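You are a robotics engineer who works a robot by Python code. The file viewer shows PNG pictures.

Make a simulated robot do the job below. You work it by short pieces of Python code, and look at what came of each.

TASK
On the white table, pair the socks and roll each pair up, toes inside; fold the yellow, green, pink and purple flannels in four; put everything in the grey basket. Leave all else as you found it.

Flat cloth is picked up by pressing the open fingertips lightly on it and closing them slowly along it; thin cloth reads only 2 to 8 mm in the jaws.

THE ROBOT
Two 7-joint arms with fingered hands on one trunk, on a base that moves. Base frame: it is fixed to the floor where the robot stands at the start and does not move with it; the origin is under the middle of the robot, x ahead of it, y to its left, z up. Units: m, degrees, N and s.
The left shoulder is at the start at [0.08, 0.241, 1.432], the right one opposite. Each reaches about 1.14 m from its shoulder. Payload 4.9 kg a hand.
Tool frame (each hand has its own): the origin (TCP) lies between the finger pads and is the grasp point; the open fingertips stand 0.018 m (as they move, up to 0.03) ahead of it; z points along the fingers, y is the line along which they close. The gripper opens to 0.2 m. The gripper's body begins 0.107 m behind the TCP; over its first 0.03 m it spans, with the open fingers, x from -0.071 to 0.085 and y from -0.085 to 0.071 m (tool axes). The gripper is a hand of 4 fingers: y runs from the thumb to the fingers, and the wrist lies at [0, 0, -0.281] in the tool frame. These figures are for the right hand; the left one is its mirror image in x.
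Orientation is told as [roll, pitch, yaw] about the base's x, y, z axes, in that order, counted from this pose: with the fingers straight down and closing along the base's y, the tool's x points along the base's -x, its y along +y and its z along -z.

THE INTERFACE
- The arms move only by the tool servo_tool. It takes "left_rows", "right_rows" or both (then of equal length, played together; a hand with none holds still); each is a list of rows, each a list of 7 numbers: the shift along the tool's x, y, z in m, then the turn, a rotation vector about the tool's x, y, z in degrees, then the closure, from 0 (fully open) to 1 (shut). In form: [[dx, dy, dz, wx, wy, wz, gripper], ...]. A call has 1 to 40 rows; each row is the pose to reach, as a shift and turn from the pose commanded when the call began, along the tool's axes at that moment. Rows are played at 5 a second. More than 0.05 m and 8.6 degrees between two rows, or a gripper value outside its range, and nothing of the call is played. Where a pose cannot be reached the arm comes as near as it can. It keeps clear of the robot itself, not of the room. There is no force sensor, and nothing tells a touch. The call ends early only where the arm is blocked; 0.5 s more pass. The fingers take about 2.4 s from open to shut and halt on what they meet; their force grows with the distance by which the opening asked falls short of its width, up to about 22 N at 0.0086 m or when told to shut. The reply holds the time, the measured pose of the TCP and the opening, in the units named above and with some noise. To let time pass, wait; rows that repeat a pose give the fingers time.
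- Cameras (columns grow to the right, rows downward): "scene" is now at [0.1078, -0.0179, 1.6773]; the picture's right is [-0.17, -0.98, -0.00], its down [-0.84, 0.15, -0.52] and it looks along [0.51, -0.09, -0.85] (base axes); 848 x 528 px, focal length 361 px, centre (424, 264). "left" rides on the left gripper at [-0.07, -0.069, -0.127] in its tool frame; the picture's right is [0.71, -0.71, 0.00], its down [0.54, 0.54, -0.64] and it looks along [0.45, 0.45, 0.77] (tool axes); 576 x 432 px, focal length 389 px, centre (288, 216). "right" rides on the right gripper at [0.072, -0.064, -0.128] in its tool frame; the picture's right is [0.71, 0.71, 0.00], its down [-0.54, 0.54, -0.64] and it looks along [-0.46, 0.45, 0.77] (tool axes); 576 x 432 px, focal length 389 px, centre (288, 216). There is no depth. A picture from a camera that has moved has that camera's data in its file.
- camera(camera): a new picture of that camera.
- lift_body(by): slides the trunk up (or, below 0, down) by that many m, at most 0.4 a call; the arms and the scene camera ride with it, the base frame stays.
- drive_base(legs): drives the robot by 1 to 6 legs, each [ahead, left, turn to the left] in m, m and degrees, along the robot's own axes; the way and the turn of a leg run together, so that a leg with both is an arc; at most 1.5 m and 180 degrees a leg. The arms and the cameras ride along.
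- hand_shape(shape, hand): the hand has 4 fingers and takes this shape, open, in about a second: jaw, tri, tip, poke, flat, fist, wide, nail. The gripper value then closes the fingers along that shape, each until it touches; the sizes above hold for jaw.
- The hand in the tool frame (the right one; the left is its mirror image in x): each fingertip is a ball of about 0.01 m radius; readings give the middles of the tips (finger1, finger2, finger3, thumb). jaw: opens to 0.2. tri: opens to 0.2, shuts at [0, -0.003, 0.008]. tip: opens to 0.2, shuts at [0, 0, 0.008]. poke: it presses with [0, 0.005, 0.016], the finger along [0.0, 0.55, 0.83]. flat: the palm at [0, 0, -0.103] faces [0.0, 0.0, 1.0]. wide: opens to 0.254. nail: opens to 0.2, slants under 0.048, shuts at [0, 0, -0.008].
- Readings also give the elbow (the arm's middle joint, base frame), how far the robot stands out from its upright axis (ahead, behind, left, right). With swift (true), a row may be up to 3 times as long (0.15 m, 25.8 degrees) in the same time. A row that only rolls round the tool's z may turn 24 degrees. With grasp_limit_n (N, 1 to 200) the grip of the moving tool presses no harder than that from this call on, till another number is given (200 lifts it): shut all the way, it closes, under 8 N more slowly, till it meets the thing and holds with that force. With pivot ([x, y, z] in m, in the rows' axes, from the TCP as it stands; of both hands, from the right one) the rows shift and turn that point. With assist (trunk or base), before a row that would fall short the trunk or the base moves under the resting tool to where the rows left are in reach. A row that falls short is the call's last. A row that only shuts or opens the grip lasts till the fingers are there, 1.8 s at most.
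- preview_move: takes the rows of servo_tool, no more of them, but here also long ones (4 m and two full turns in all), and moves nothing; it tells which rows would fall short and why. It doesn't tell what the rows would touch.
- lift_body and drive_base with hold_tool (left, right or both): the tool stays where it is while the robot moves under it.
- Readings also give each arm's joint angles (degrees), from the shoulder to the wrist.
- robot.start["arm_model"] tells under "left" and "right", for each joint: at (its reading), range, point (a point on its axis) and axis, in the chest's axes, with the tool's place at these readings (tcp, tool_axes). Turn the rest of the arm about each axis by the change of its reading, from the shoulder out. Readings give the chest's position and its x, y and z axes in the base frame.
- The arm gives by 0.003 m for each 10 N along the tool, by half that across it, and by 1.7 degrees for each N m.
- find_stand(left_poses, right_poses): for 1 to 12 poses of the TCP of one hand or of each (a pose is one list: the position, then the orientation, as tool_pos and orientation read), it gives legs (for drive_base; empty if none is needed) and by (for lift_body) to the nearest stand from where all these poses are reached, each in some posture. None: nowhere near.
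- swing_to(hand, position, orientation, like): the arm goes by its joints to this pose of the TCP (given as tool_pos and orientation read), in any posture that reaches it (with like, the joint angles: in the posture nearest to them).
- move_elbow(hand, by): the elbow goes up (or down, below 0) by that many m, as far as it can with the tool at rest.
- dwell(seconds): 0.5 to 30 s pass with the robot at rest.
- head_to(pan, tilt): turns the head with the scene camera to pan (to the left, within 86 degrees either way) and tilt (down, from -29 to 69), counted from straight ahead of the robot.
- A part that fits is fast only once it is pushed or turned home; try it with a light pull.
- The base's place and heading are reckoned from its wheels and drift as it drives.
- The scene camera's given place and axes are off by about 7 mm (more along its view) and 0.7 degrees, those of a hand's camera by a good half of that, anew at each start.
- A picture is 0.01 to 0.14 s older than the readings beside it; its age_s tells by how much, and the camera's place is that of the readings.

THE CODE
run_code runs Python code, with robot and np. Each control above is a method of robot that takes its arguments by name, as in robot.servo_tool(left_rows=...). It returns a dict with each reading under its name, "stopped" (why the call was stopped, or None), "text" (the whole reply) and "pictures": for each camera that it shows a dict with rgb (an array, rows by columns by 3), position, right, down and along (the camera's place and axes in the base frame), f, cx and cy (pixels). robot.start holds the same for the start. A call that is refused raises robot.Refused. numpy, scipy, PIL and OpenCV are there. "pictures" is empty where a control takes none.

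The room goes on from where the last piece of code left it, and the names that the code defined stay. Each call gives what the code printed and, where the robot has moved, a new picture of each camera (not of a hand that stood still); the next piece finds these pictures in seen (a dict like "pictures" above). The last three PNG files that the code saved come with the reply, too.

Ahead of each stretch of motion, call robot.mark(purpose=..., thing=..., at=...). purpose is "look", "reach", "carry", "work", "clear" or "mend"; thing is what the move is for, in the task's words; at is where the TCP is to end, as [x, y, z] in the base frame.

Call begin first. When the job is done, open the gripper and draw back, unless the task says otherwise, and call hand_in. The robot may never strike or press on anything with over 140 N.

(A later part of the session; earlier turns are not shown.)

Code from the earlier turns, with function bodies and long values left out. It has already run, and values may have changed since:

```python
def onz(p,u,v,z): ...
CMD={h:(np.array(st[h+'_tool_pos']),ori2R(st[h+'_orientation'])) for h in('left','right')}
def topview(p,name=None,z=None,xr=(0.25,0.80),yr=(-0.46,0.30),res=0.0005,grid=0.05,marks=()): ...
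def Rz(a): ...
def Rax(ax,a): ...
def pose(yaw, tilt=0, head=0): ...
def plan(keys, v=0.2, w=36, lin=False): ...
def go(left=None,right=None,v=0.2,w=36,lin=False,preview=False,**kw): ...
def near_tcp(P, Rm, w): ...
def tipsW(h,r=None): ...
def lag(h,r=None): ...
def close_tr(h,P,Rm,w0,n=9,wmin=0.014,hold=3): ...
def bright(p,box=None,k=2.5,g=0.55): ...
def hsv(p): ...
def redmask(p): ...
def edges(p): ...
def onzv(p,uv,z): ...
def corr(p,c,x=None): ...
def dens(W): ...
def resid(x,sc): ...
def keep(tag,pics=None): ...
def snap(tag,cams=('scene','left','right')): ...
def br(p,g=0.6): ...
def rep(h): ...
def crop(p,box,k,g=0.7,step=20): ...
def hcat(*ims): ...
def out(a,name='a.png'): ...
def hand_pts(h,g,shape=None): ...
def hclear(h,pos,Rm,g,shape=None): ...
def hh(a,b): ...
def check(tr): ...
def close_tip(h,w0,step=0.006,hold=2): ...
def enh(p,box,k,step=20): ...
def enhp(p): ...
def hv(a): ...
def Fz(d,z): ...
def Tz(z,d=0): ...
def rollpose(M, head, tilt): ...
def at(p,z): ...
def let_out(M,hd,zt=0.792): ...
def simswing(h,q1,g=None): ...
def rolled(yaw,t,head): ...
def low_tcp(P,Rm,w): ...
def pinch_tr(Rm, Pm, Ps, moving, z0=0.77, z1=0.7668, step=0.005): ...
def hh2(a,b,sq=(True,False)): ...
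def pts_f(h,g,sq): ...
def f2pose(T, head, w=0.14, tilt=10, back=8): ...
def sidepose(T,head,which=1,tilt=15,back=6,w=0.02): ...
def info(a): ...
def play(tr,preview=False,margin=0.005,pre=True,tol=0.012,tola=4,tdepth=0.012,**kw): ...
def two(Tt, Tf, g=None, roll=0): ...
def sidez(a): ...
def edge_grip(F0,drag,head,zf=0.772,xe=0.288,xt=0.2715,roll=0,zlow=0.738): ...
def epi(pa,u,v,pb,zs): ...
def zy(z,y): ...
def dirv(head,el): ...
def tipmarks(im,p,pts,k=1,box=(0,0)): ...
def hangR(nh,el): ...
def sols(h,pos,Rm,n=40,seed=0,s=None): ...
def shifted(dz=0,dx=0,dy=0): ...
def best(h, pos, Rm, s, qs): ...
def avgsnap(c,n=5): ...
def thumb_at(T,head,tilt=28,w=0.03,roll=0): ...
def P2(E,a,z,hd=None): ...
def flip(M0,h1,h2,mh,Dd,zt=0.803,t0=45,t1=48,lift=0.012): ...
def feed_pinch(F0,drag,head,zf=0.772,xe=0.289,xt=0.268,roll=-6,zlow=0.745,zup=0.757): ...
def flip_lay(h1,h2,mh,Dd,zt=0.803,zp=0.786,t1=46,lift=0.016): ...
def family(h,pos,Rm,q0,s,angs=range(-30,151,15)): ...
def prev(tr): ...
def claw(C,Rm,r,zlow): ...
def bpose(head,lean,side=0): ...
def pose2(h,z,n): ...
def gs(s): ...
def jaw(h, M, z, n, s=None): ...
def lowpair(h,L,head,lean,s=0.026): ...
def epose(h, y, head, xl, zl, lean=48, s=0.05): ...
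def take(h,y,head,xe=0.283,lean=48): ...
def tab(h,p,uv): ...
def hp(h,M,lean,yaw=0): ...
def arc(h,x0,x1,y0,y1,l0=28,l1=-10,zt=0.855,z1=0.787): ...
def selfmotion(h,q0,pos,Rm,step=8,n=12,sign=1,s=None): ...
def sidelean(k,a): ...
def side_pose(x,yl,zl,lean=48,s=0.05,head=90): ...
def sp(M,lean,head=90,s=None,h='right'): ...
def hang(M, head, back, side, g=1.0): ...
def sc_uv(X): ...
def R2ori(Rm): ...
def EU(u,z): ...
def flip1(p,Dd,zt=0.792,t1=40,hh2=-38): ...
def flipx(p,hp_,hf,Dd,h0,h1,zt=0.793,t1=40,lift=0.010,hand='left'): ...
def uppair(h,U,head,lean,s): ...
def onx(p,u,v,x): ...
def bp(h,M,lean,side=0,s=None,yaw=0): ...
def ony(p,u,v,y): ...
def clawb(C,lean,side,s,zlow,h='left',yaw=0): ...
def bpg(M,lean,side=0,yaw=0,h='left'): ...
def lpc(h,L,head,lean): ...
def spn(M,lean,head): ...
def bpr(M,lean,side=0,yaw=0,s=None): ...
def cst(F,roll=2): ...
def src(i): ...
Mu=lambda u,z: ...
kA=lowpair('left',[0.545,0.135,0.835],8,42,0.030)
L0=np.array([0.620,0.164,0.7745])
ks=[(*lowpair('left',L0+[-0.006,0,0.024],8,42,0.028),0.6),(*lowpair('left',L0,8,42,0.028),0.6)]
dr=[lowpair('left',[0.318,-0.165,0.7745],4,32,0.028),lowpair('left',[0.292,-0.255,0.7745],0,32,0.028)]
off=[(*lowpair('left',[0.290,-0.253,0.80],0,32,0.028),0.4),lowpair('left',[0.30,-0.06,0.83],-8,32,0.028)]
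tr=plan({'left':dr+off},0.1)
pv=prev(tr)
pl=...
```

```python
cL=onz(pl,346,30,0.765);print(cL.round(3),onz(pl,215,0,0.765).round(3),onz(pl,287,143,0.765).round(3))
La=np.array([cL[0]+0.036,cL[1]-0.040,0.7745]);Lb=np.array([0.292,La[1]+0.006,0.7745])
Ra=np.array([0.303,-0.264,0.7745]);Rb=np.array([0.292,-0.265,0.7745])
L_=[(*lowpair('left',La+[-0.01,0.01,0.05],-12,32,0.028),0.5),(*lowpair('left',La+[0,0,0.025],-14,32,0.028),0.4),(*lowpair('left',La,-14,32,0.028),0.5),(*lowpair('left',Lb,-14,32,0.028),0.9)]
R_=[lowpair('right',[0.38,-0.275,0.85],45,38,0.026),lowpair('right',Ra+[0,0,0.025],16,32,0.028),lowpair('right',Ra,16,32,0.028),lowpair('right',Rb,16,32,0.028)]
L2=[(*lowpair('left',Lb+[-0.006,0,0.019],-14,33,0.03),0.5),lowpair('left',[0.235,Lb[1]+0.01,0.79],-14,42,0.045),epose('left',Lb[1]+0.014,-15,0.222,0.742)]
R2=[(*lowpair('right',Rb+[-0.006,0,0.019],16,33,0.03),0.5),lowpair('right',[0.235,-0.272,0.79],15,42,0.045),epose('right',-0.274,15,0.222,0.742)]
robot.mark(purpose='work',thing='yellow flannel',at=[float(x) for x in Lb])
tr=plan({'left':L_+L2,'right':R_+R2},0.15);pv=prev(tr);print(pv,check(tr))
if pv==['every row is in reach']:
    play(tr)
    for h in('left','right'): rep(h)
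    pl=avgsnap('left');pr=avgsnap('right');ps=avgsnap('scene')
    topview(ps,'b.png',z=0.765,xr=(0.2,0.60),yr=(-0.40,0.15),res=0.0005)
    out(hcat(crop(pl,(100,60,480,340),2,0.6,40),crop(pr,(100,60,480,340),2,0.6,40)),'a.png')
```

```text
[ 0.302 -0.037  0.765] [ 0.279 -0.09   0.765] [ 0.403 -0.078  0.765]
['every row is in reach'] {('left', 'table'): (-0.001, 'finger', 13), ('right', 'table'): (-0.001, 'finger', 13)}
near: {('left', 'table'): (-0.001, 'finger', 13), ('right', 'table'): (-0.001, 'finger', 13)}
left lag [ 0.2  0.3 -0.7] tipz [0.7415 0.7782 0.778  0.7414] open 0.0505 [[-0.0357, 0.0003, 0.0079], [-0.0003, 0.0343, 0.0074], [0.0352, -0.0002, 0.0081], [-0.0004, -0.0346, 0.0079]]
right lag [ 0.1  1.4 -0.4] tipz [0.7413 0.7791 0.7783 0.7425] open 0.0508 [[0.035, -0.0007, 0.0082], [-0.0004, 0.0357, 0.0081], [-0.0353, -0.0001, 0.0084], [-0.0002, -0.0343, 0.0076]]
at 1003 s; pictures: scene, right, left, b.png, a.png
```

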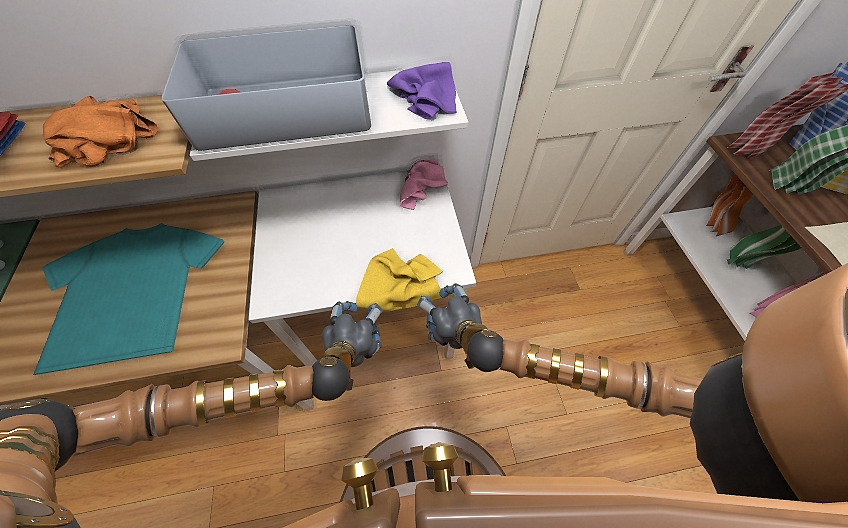

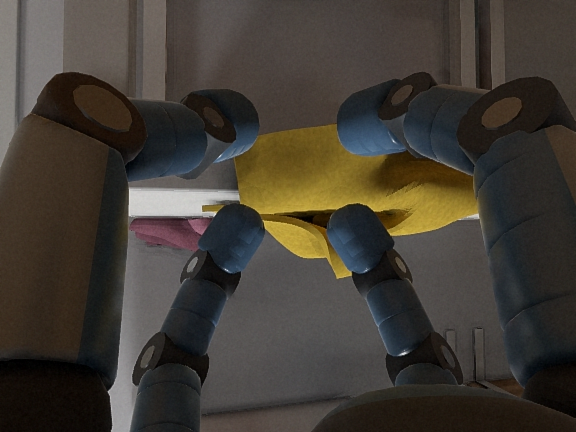

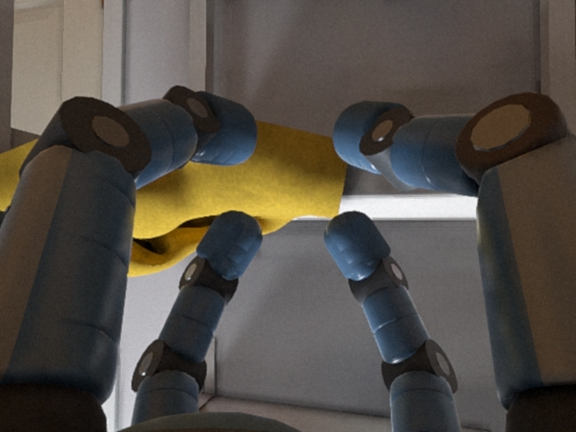

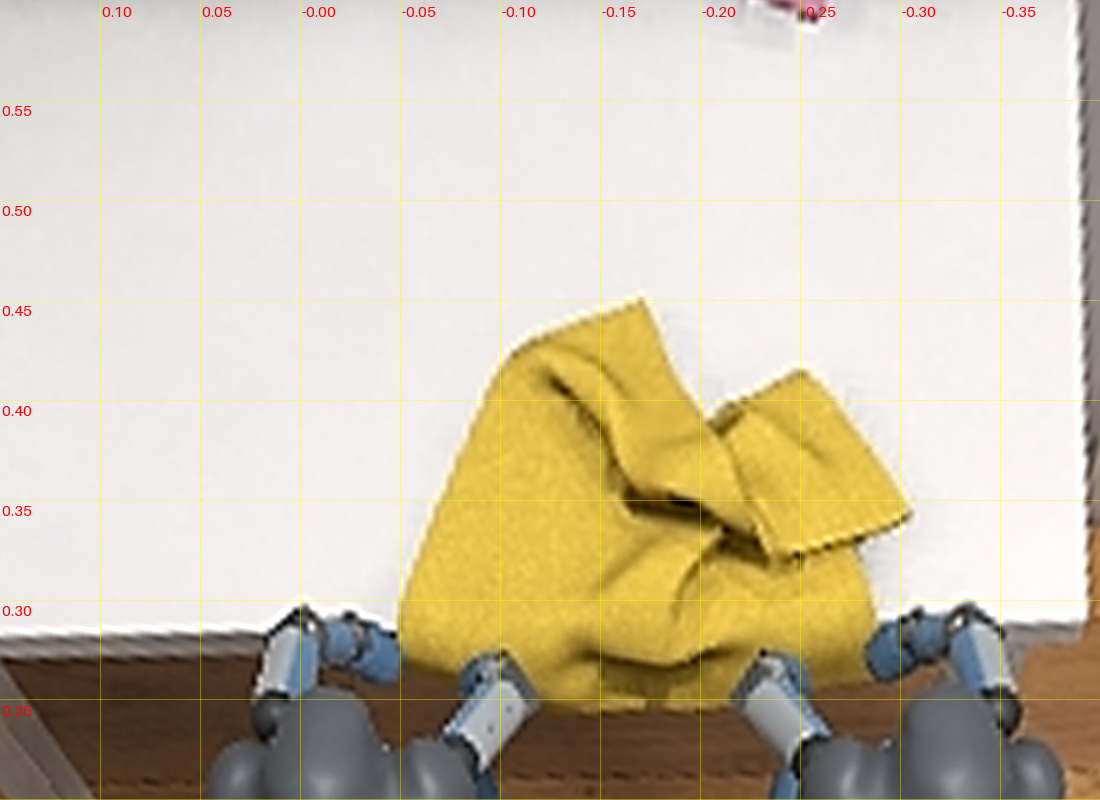

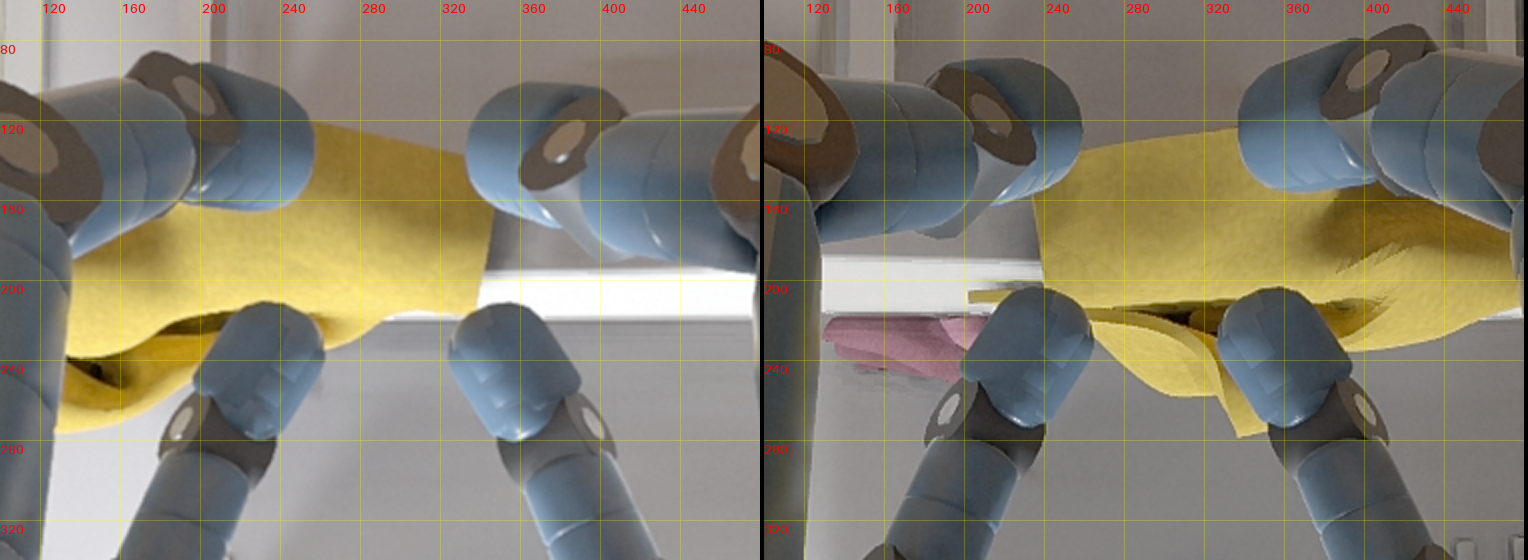

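```python
for x in(0.255,0.265,0.275):
    print(x,onx(pl,346,138,x).round(3),onx(pl,260,121,x).round(3),onx(pr,234,139,x).round(3),onx(pr,335,124,x).round(3))
print(onx(pl,341,195,0.284).round(3),onx(pr,238,189,0.287).round(3))
print(tipsW('left').round(3),tipsW('right').round(3))
```

```text
0.255 [ 0.255 -0.04   0.737] [ 0.255 -0.082  0.726] [ 0.255 -0.295  0.738] [ 0.255 -0.245  0.728]
0.265 [ 0.265 -0.041  0.735] [ 0.265 -0.085  0.723] [ 0.265 -0.294  0.736] [ 0.265 -0.241  0.725]
0.275 [ 0.275 -0.042  0.732] [ 0.275 -0.089  0.72 ] [ 0.275 -0.292  0.734] [ 0.275 -0.237  0.722]
[ 0.284 -0.046  0.761] [ 0.287 -0.288  0.758]
[[ 0.215 -0.081  0.741]
 [ 0.247 -0.088  0.778]
 [ 0.261 -0.041  0.778]
 [ 0.228 -0.033  0.741]] [[ 0.216 -0.249  0.741]
 [ 0.249 -0.24   0.779]
 [ 0.261 -0.288  0.778]
 [ 0.229 -0.296  0.742]]
at 1003 s; pictures: none, as the robot has not moved
```

```python
K={}
for h,y,hd in(('left',-0.066,-10),('right',-0.270,10)):
    K[h]=[(*uppair(h,[0.292,y,0.792],hd,44,0.064),0.6),(*uppair(h,[0.298,y,0.7742],hd,44,0.064),0.5),(*uppair(h,[0.314,y,0.7742],hd,44,0.064),0.7)]
robot.mark(purpose='reach',thing='yellow flannel',at=[0.28,-0.066,0.765])
tr=plan(K,0.1);pv=prev(tr);print(pv,check(tr))
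if pv==['every row is in reach']:
    play(tr)
    for h in('left','right'): print(tipsW(h).round(3))
    pl=avgsnap('left');pr=avgsnap('right');ps=avgsnap('scene')
    topview(ps,'b.png',z=0.765,xr=(0.2,0.50),yr=(-0.40,0.05),res=0.0005)
    out(hcat(crop(pl,(100,60,480,340),2,0.6,40),crop(pr,(100,60,480,340),2,0.6,40)),'a.png')
```

```text
['every row is in reach'] {('left', 'table'): (-0.001, 'finger', 9), ('right', 'table'): (-0.001, 'finger', 9)}
near: {('left', 'table'): (-0.001, 'finger', 9), ('right', 'table'): (-0.001, 'finger', 9)}
[[ 0.264 -0.09   0.73 ]
 [ 0.309 -0.098  0.774]
 [ 0.319 -0.035  0.774]
 [ 0.274 -0.027  0.729]]
[[ 0.263 -0.246  0.73 ]
 [ 0.31  -0.237  0.774]
 [ 0.319 -0.3    0.774]
 [ 0.274 -0.308  0.73 ]]
at 1006 s; pictures: scene, right, left, b.png, a.png
```

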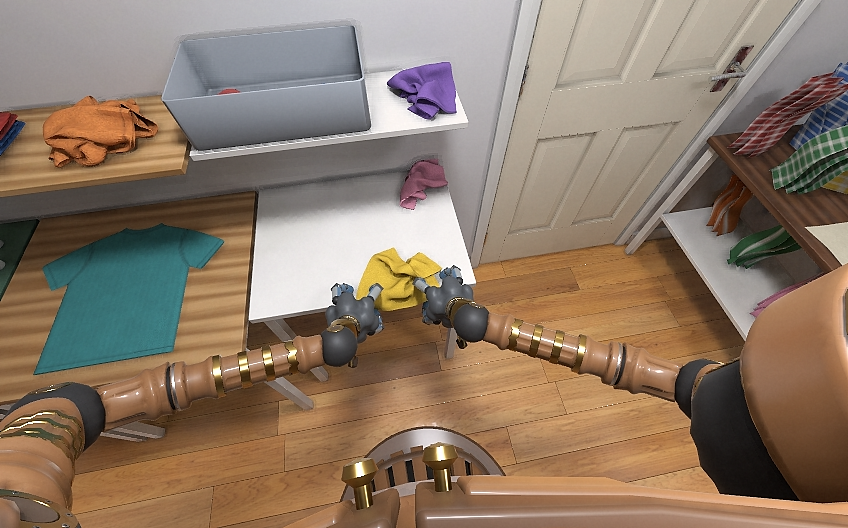

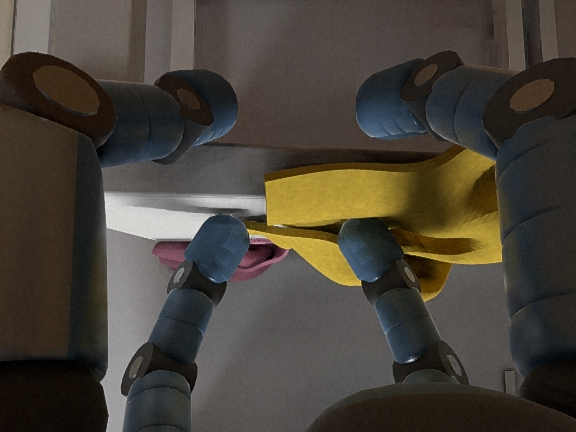

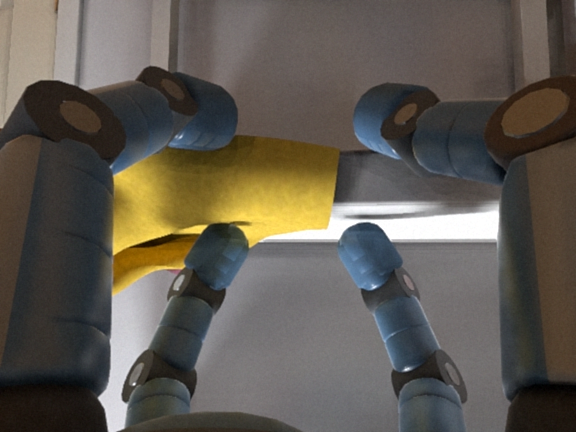

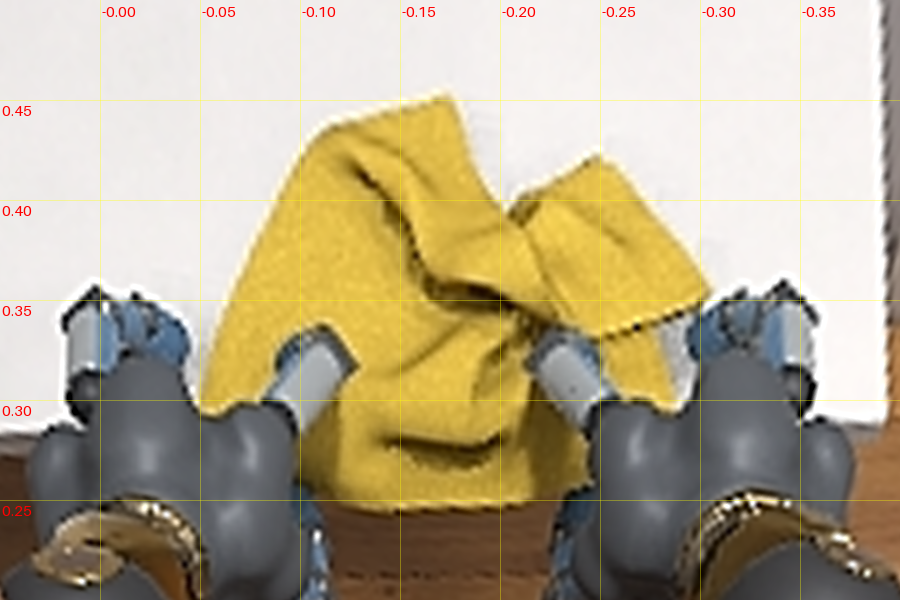

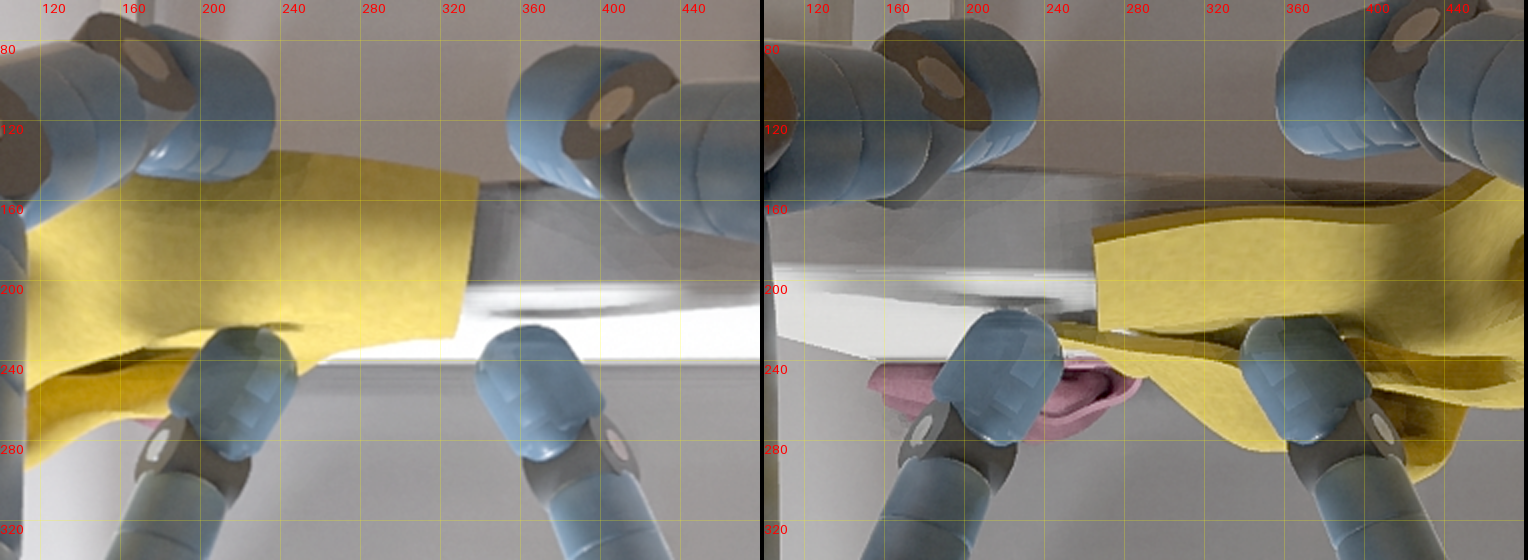

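```python
for x in(0.26,0.27):
    print(x,onx(pl,339,149,x).round(3),onx(pl,240,135,x).round(3),onx(pr,265,178,x).round(3),onx(pr,360,166,x).round(3))
print(onx(pl,333,203,0.284).round(3),onx(pl,345,152,0.284).round(3),onx(pr,265,198,0.287).round(3))
```

```text
0.26 [ 0.26  -0.041  0.746] [ 0.26  -0.076  0.739] [ 0.26  -0.291  0.756] [ 0.26  -0.256  0.751]
0.27 [ 0.27  -0.041  0.743] [ 0.27  -0.079  0.736] [ 0.27  -0.29   0.754] [ 0.27  -0.253  0.748]
[ 0.284 -0.044  0.761] [ 0.284 -0.039  0.74 ] [ 0.287 -0.288  0.759]
at 1006 s; pictures: none, as the robot has not moved
```

```python
K={}
for h,y,hd,xe,xu in(('left',-0.066,-10,0.284,0.321),('right',-0.268,10,0.287,0.314)):
    K[h]=[(*uppair(h,[xu,y+(-0.002 if h=='left' else 0.0),0.7742],hd,44,0.067),0.5),(*epose(h,y,hd,xe-0.0165,0.736,48,0.058),0.6),(*epose(h,y,hd,xe-0.0165,0.749,48,0.042),0.5)]+take(h,y,hd,xe)[1:]
tr=plan(K,0.1);pv=prev(tr);print(pv,check(tr))
if pv==['every row is in reach']:
    play(tr)
    RG={h:CMD[h][1].copy() for h in('left','right')};LEAN0=48
    for h in('left','right'): T=tipsW(h);print(T.round(3),np.linalg.norm(T[1]+T[2]-T[0]-T[3])/2)
    pl=avgsnap('left');pr=avgsnap('right');ps=avgsnap('scene')
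    topview(ps,'b.png',z=0.765,xr=(0.2,0.50),yr=(-0.40,0.05),res=0.0005)
    out(hcat(crop(pl,(100,60,480,340),2,0.6,40),crop(pr,(100,60,480,340),2,0.6,40)),'a.png')
```

```text
['every row is in reach'] {('left', 'table'): (-0.006, 'finger', 1), ('right', 'table'): (-0.006, 'finger', 14)}
near: {('left', 'table'): (-0.006, 'finger', 1), ('right', 'table'): (-0.006, 'finger', 14)}
[[ 0.267 -0.074  0.761]
 [ 0.281 -0.077  0.776]
 [ 0.28  -0.063  0.774]
 [ 0.271 -0.055  0.758]] 0.020367928220611856
[[ 0.271 -0.262  0.762]
 [ 0.284 -0.258  0.777]
 [ 0.287 -0.273  0.775]
 [ 0.275 -0.276  0.76 ]] 0.020004811921135374
at 1011 s; pictures: scene, right, left, b.png, a.png
```

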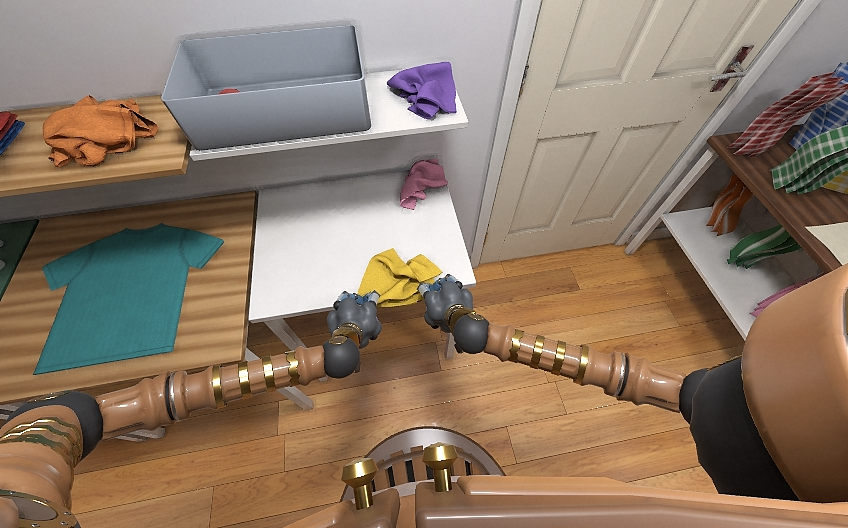

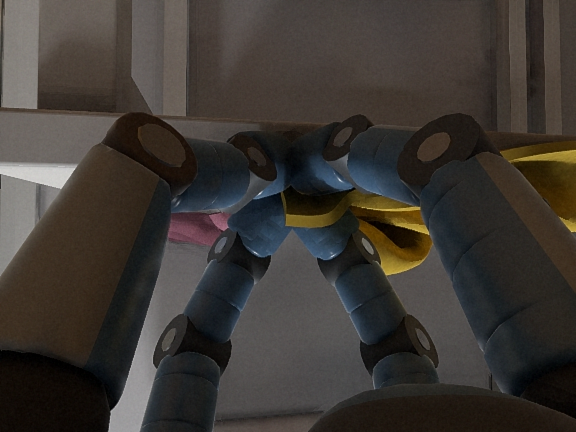

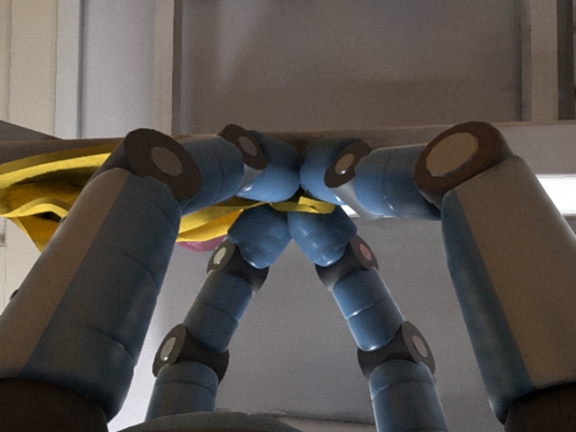

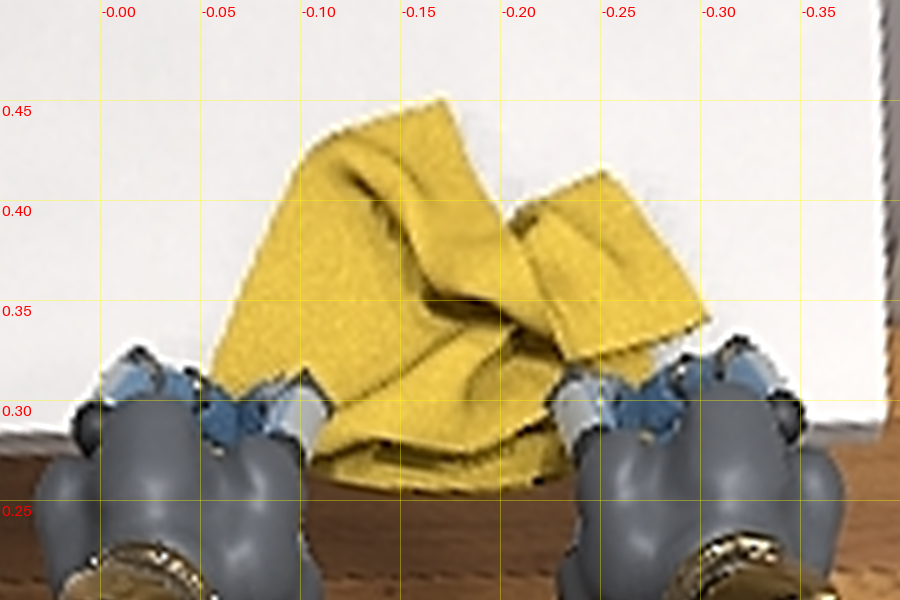

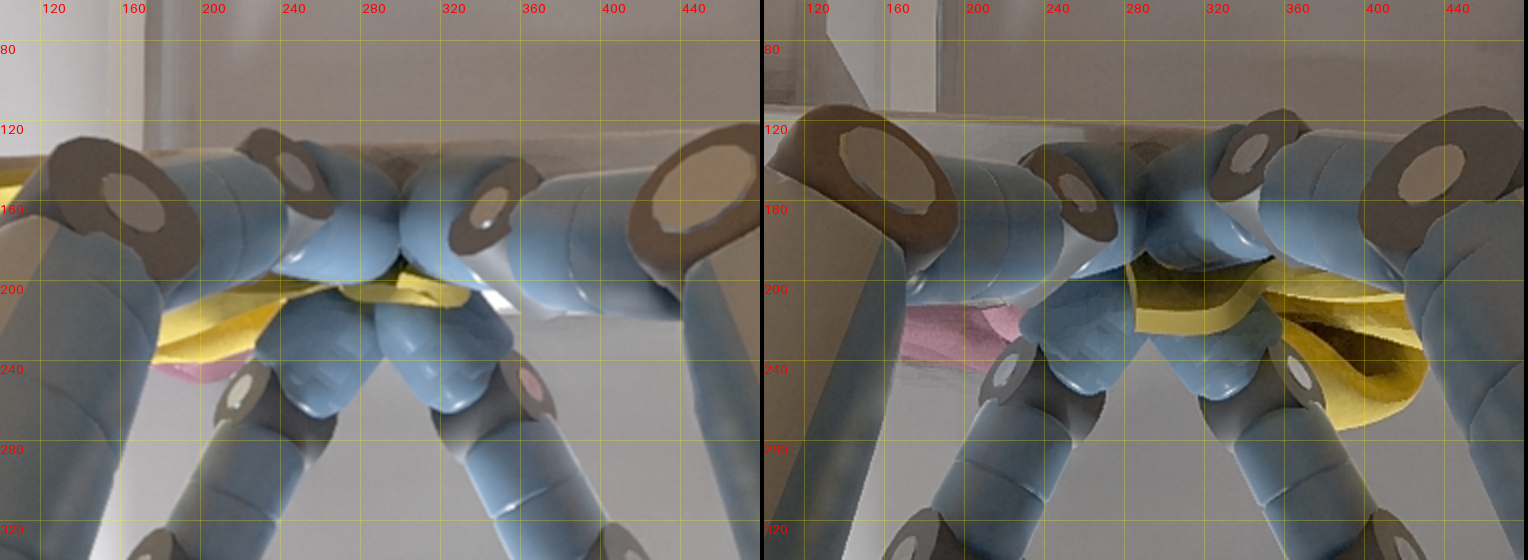

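```python
L_=[hp('left',[0.276,-0.066,0.80],46),hp('left',[0.32,-0.10,0.93],42),hp('left',[0.42,-0.180,1.05],40)]
R_=[hp('right',[0.280,-0.272,0.80],46),hp('right',[0.32,-0.322,0.93],42),hp('right',[0.42,-0.410,1.05],40)]
robot.mark(purpose='work',thing='yellow flannel',at=[0.42,-0.18,1.05])
tr=plan({'left':L_,'right':R_},0.16);pv=prev(tr);print(pv,check(tr))
if pv==['every row is in reach']:
    play(tr)
    for h in('left','right'): T=tipsW(h);print(T.mean(0).round(3),np.linalg.norm(T[1]+T[2]-T[0]-T[3])/2)
    pl=avgsnap('left');pr=avgsnap('right');ps=avgsnap('scene')
    out(crop(ps,(360,100,540,290),5,0.7,20),'b.png')
```

```text
['every row is in reach'] {('left', 'table'): (0.019, 'finger', 0), ('right', 'table'): (0.018, 'finger', 0)}
near: {('left', 'table'): (0.019, 'finger', 0), ('right', 'table'): (0.018, 'finger', 0)}
[ 0.42  -0.183  1.048] 0.020205135485811487
[ 0.421 -0.41   1.049] 0.019211324785136437
at 1015 s; pictures: scene, right, left, b.png
```

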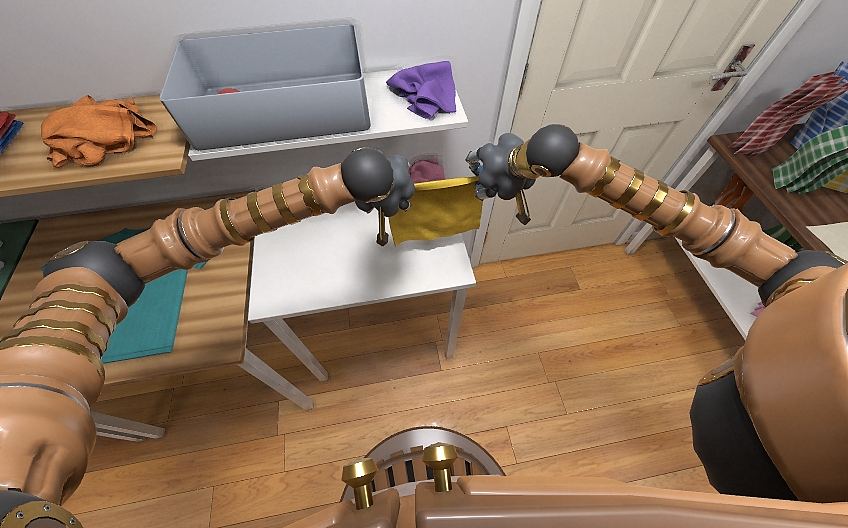

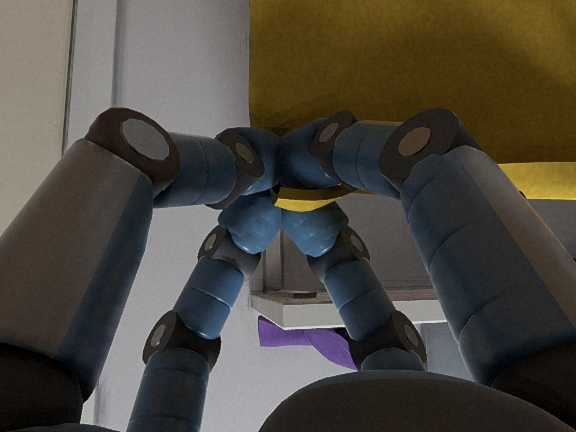

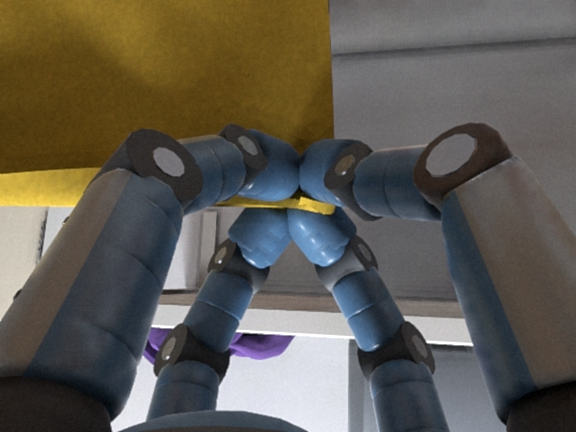

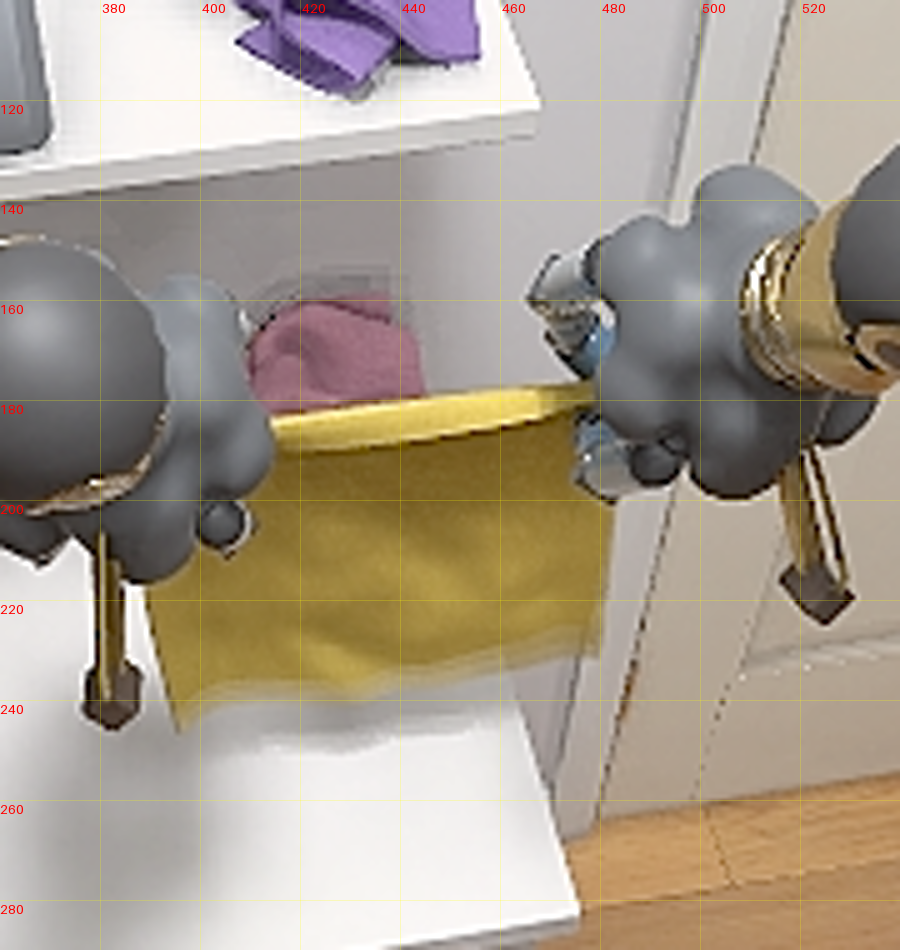

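```python
ps=avgsnap('scene',3);print(onx(ps,480,231,0.44).round(3),onx(ps,395,246,0.44).round(3),onx(pr,249,60,0.435).round(3),onx(pl,330,60,0.435).round(3))
def lay(h,y): return [hp(h,[0.405,y,1.0],40),hp(h,[0.335,y,0.925],36),hp(h,[0.25,y,0.845],32),hp(h,[0.205,y,0.805],29),hp(h,[0.175,y,0.795],28)]
yR=-0.403;yL=yR+0.231
L_=lay('left',yL);R_=lay('right',yR)
robot.mark(purpose='work',thing='yellow flannel',at=[0.175,yL,0.795])
tr=plan({'left':L_,'right':R_},0.13);pv=prev(tr);print(pv,check(tr))
if pv==['every row is in reach']:
    play(tr)
    for h in('left','right'): T=tipsW(h);print(T.mean(0).round(3),np.linalg.norm(T[1]+T[2]-T[0]-T[3])/2)
    pl=avgsnap('left');pr=avgsnap('right');ps=avgsnap('scene')
    topview(ps,'b.png',z=0.765,xr=(0.15,0.50),yr=(-0.47,-0.10),res=0.0004,grid=0.02)
    out(hcat(crop(pl,(100,60,480,340),2,0.6,40),crop(pr,(100,60,480,340),2,0.6,40)),'a.png')
```

```text
[ 0.44  -0.437  0.805] [ 0.44  -0.18   0.789] [ 0.435 -0.423  0.983] [ 0.435 -0.169  0.981]
['every row is in reach'] {}
[ 0.175 -0.175  0.795] 0.02056751078764757
[ 0.176 -0.402  0.795] 0.01857208927396161
at 1021 s; pictures: scene, right, left, b.png, a.png
```

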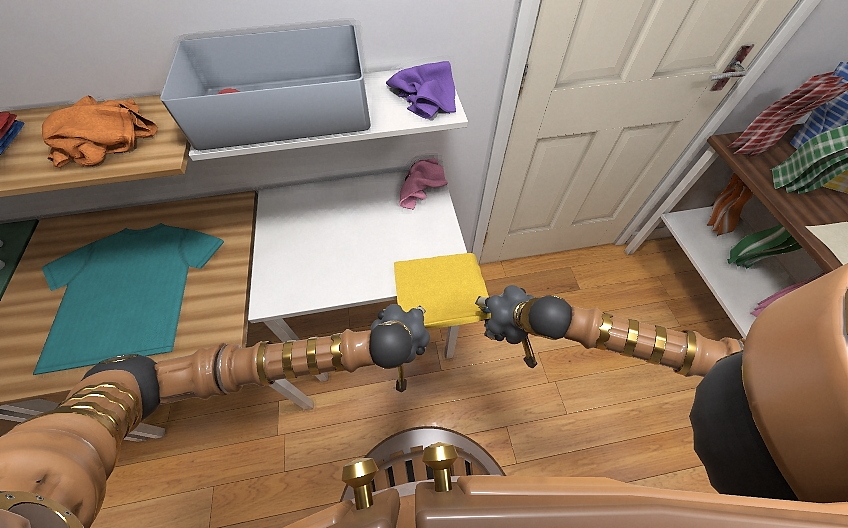

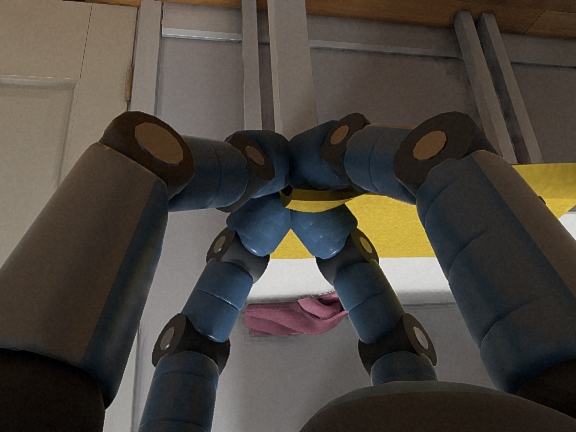

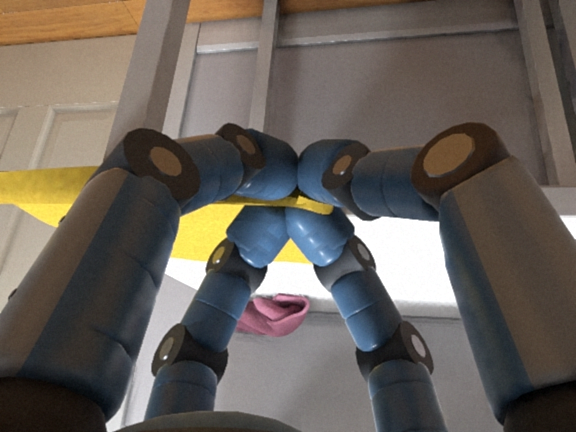

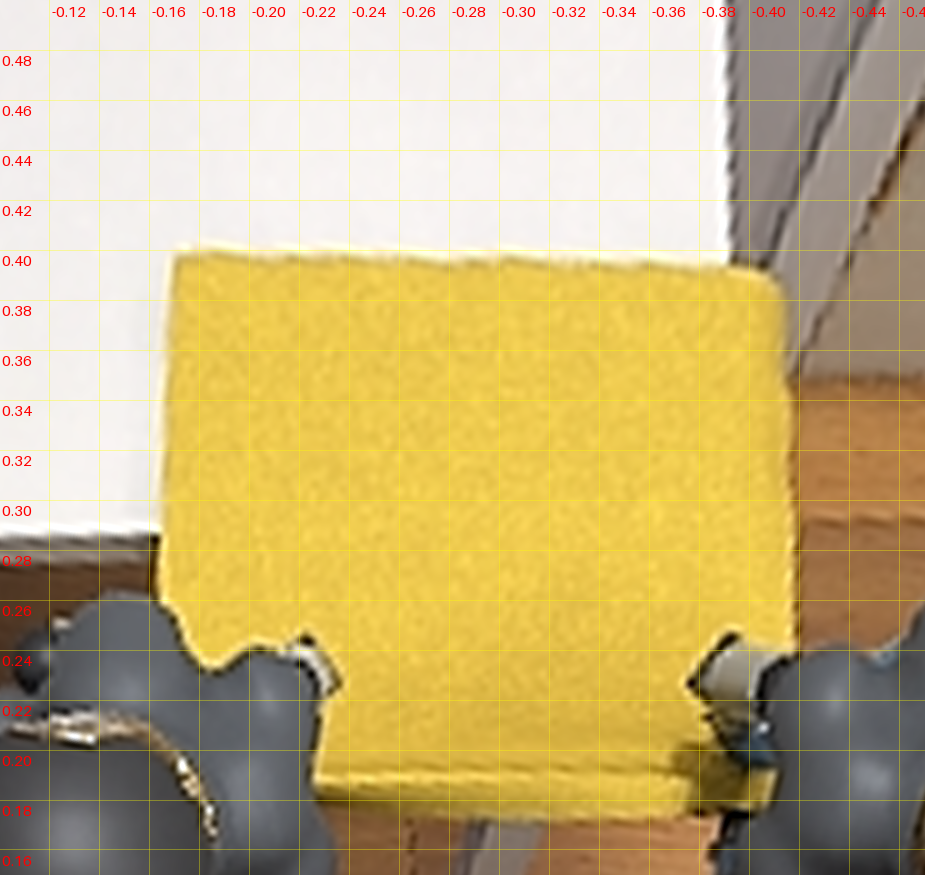

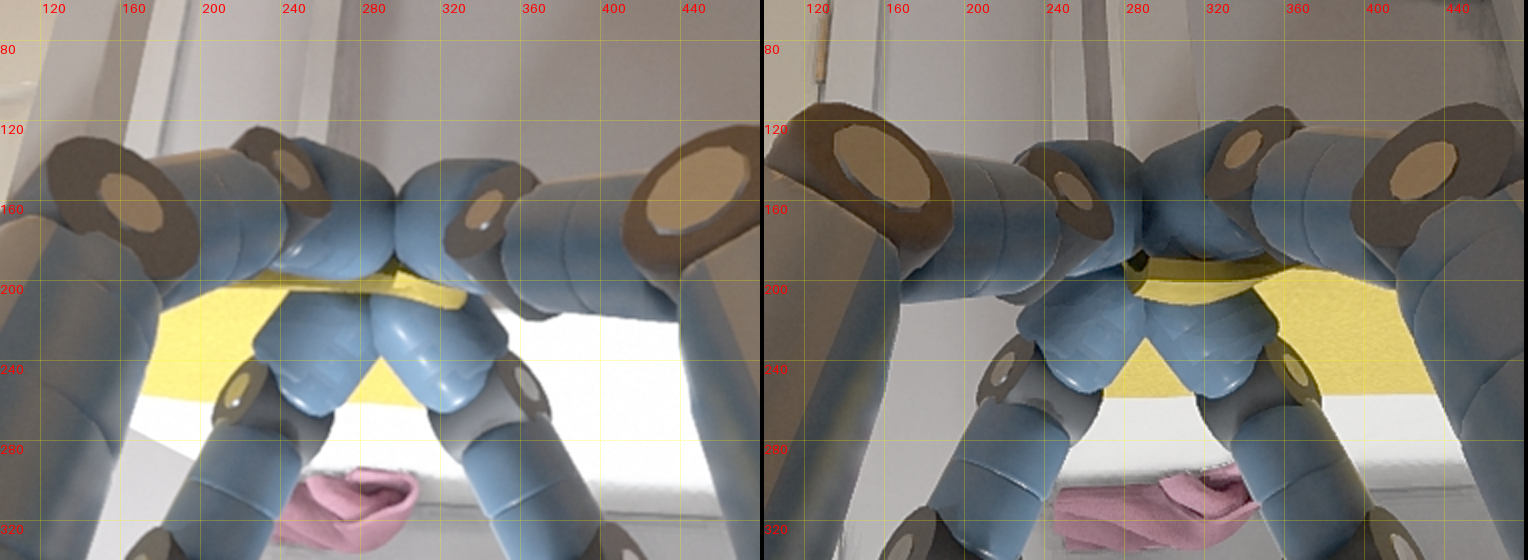

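```python
Lf=arc('left',0.175,0.371,yL,-0.180);Rf=arc('right',0.175,0.367,yR,-0.411)
robot.mark(purpose='work',thing='yellow flannel',at=[0.371,-0.18,0.787])
tr=plan({'left':Lf,'right':Rf},0.12);pv=prev(tr);print(pv,check(tr))
if pv==['every row is in reach']:
    play(tr)
    for h in('left','right'): T=tipsW(h);print(T.mean(0).round(3),np.linalg.norm(T[1]+T[2]-T[0]-T[3])/2)
    pl=avgsnap('left');pr=avgsnap('right');ps=avgsnap('scene')
    topview(ps,'b.png',z=0.768,xr=(0.22,0.50),yr=(-0.47,-0.10),res=0.0004,grid=0.02)
    out(hcat(crop(pl,(100,0,480,340),2,0.6,40),crop(pr,(100,0,480,340),2,0.6,40)),'a.png')
```

```text
['every row is in reach'] {('left', 'table'): (0.006, 'finger', 11), ('right', 'table'): (0.009, 'finger', 11)}
near: {('left', 'table'): (0.006, 'finger', 11), ('right', 'table'): (0.009, 'finger', 11)}
[ 0.369 -0.183  0.789] 0.019656932619307607
[ 0.366 -0.41   0.787] 0.01861115257043474
at 1024 s; pictures: scene, right, left, b.png, a.png
```

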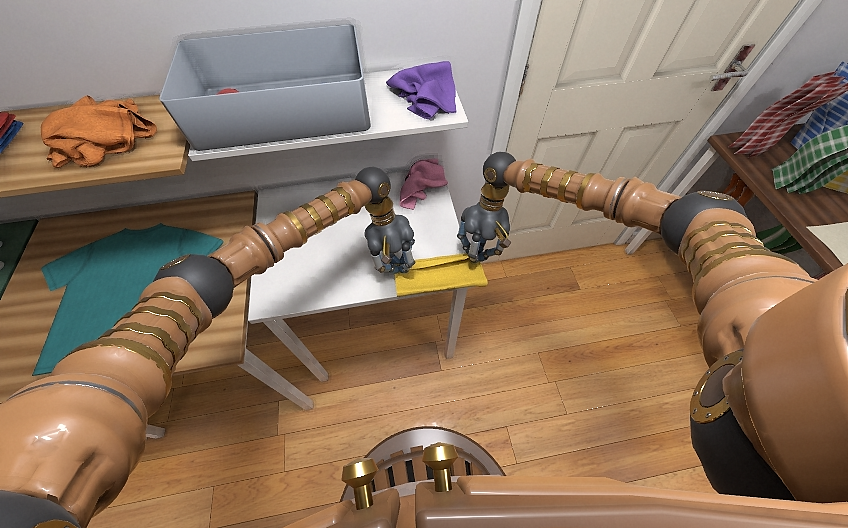

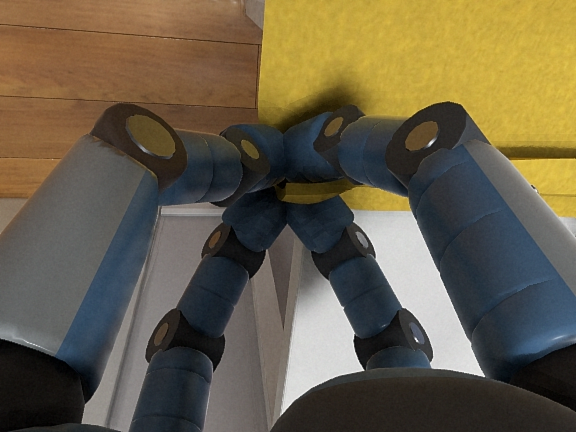

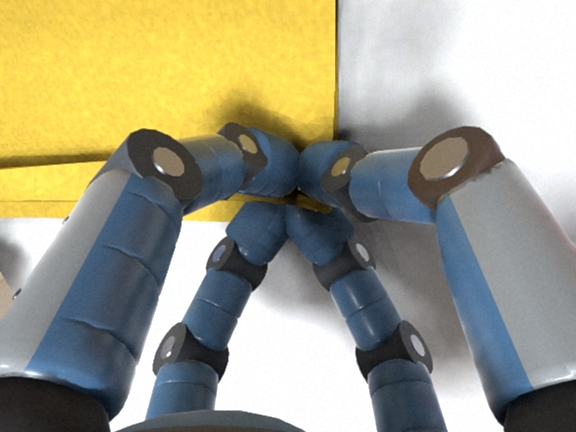

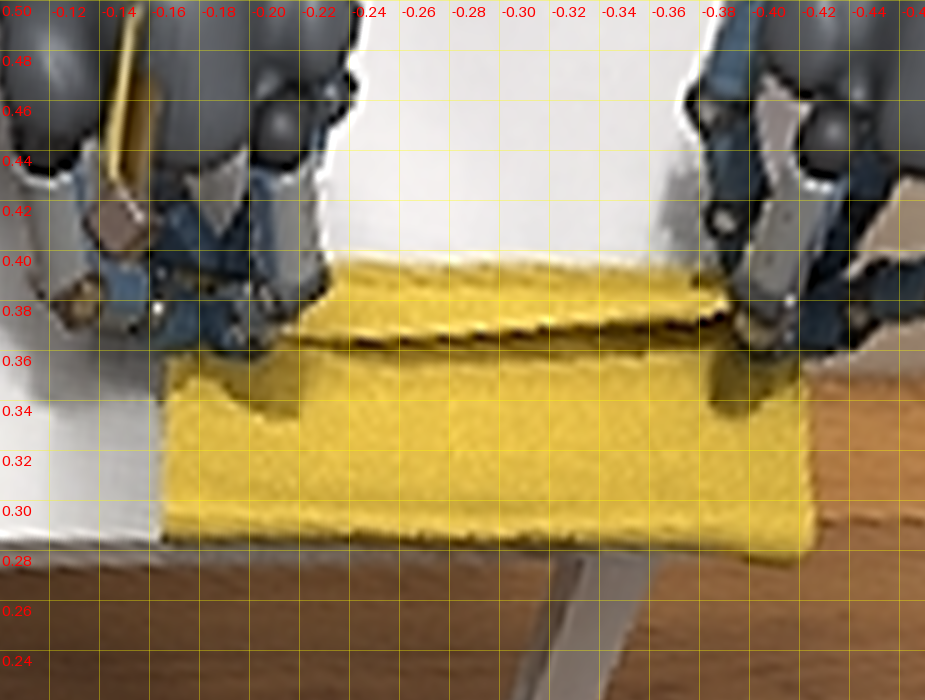

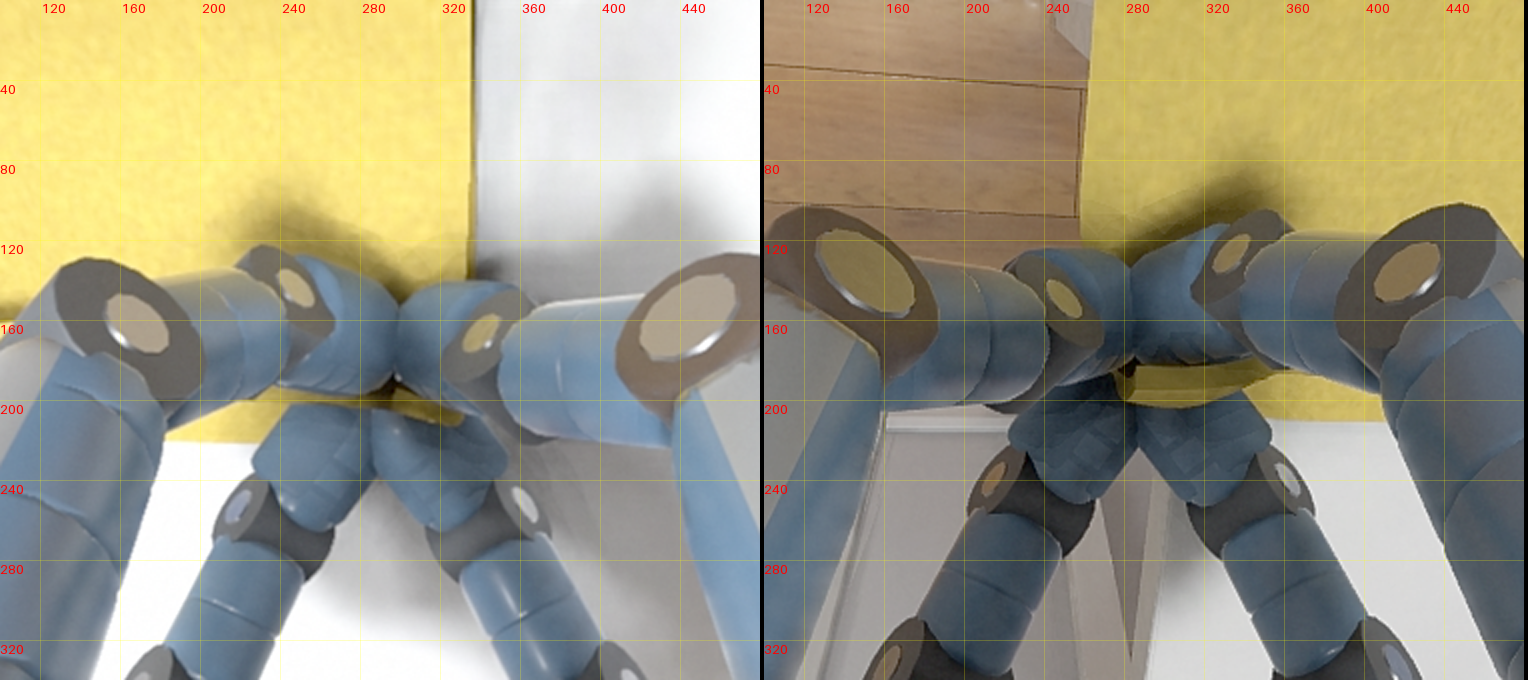

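```python
K={}
for h,dx in(('left',0.004),('right',0.002)):
    P,Rm=CMD[h];P=P+[dx,0.0,0]
    K[h]=[(P,Rm,1.0,0.2),(P+[0.014,0,0.008],Rm,gs(0.058),0.8),(P+[0.016,0,0.06],Rm,gs(0.062),0.6)]
K['right']+=[lowpair('right',[0.355,-0.46,0.84],50,20,0.055),side_pose(0.338,-0.478,0.765,42),side_pose(0.338,-0.455,0.737)]
K['left']+=[lowpair('left',[0.34,-0.11,0.88],-12,5,0.06),lowpair('left',[0.31,-0.04,0.91],-12,12,0.07),lowpair('left',[0.29,0.02,0.91],-10,20,0.07)]
robot.mark(purpose='reach',thing='yellow flannel',at=[0.338,-0.44,0.755])
tr=plan(K,0.2);pv=prev(tr);print(pv,check(tr))
if pv==['every row is in reach']:
    play(tr)
    pr=avgsnap('right');ps=avgsnap('scene')
    topview(ps,'b.png',z=0.77,xr=(0.22,0.46),yr=(-0.47,-0.10),res=0.0004,grid=0.02)
    out(crop(pr,(60,60,520,340),2.5,0.55,40),'a.png')
```

```text
['every row is in reach'] {('left', 'table'): (0.005, 'finger', 1), ('right', 'table'): (0.009, 'finger', 0)}
near: {('left', 'table'): (0.005, 'finger', 1), ('right', 'table'): (0.009, 'finger', 0)}
at 1030 s; pictures: scene, right, left, b.png, a.png
```

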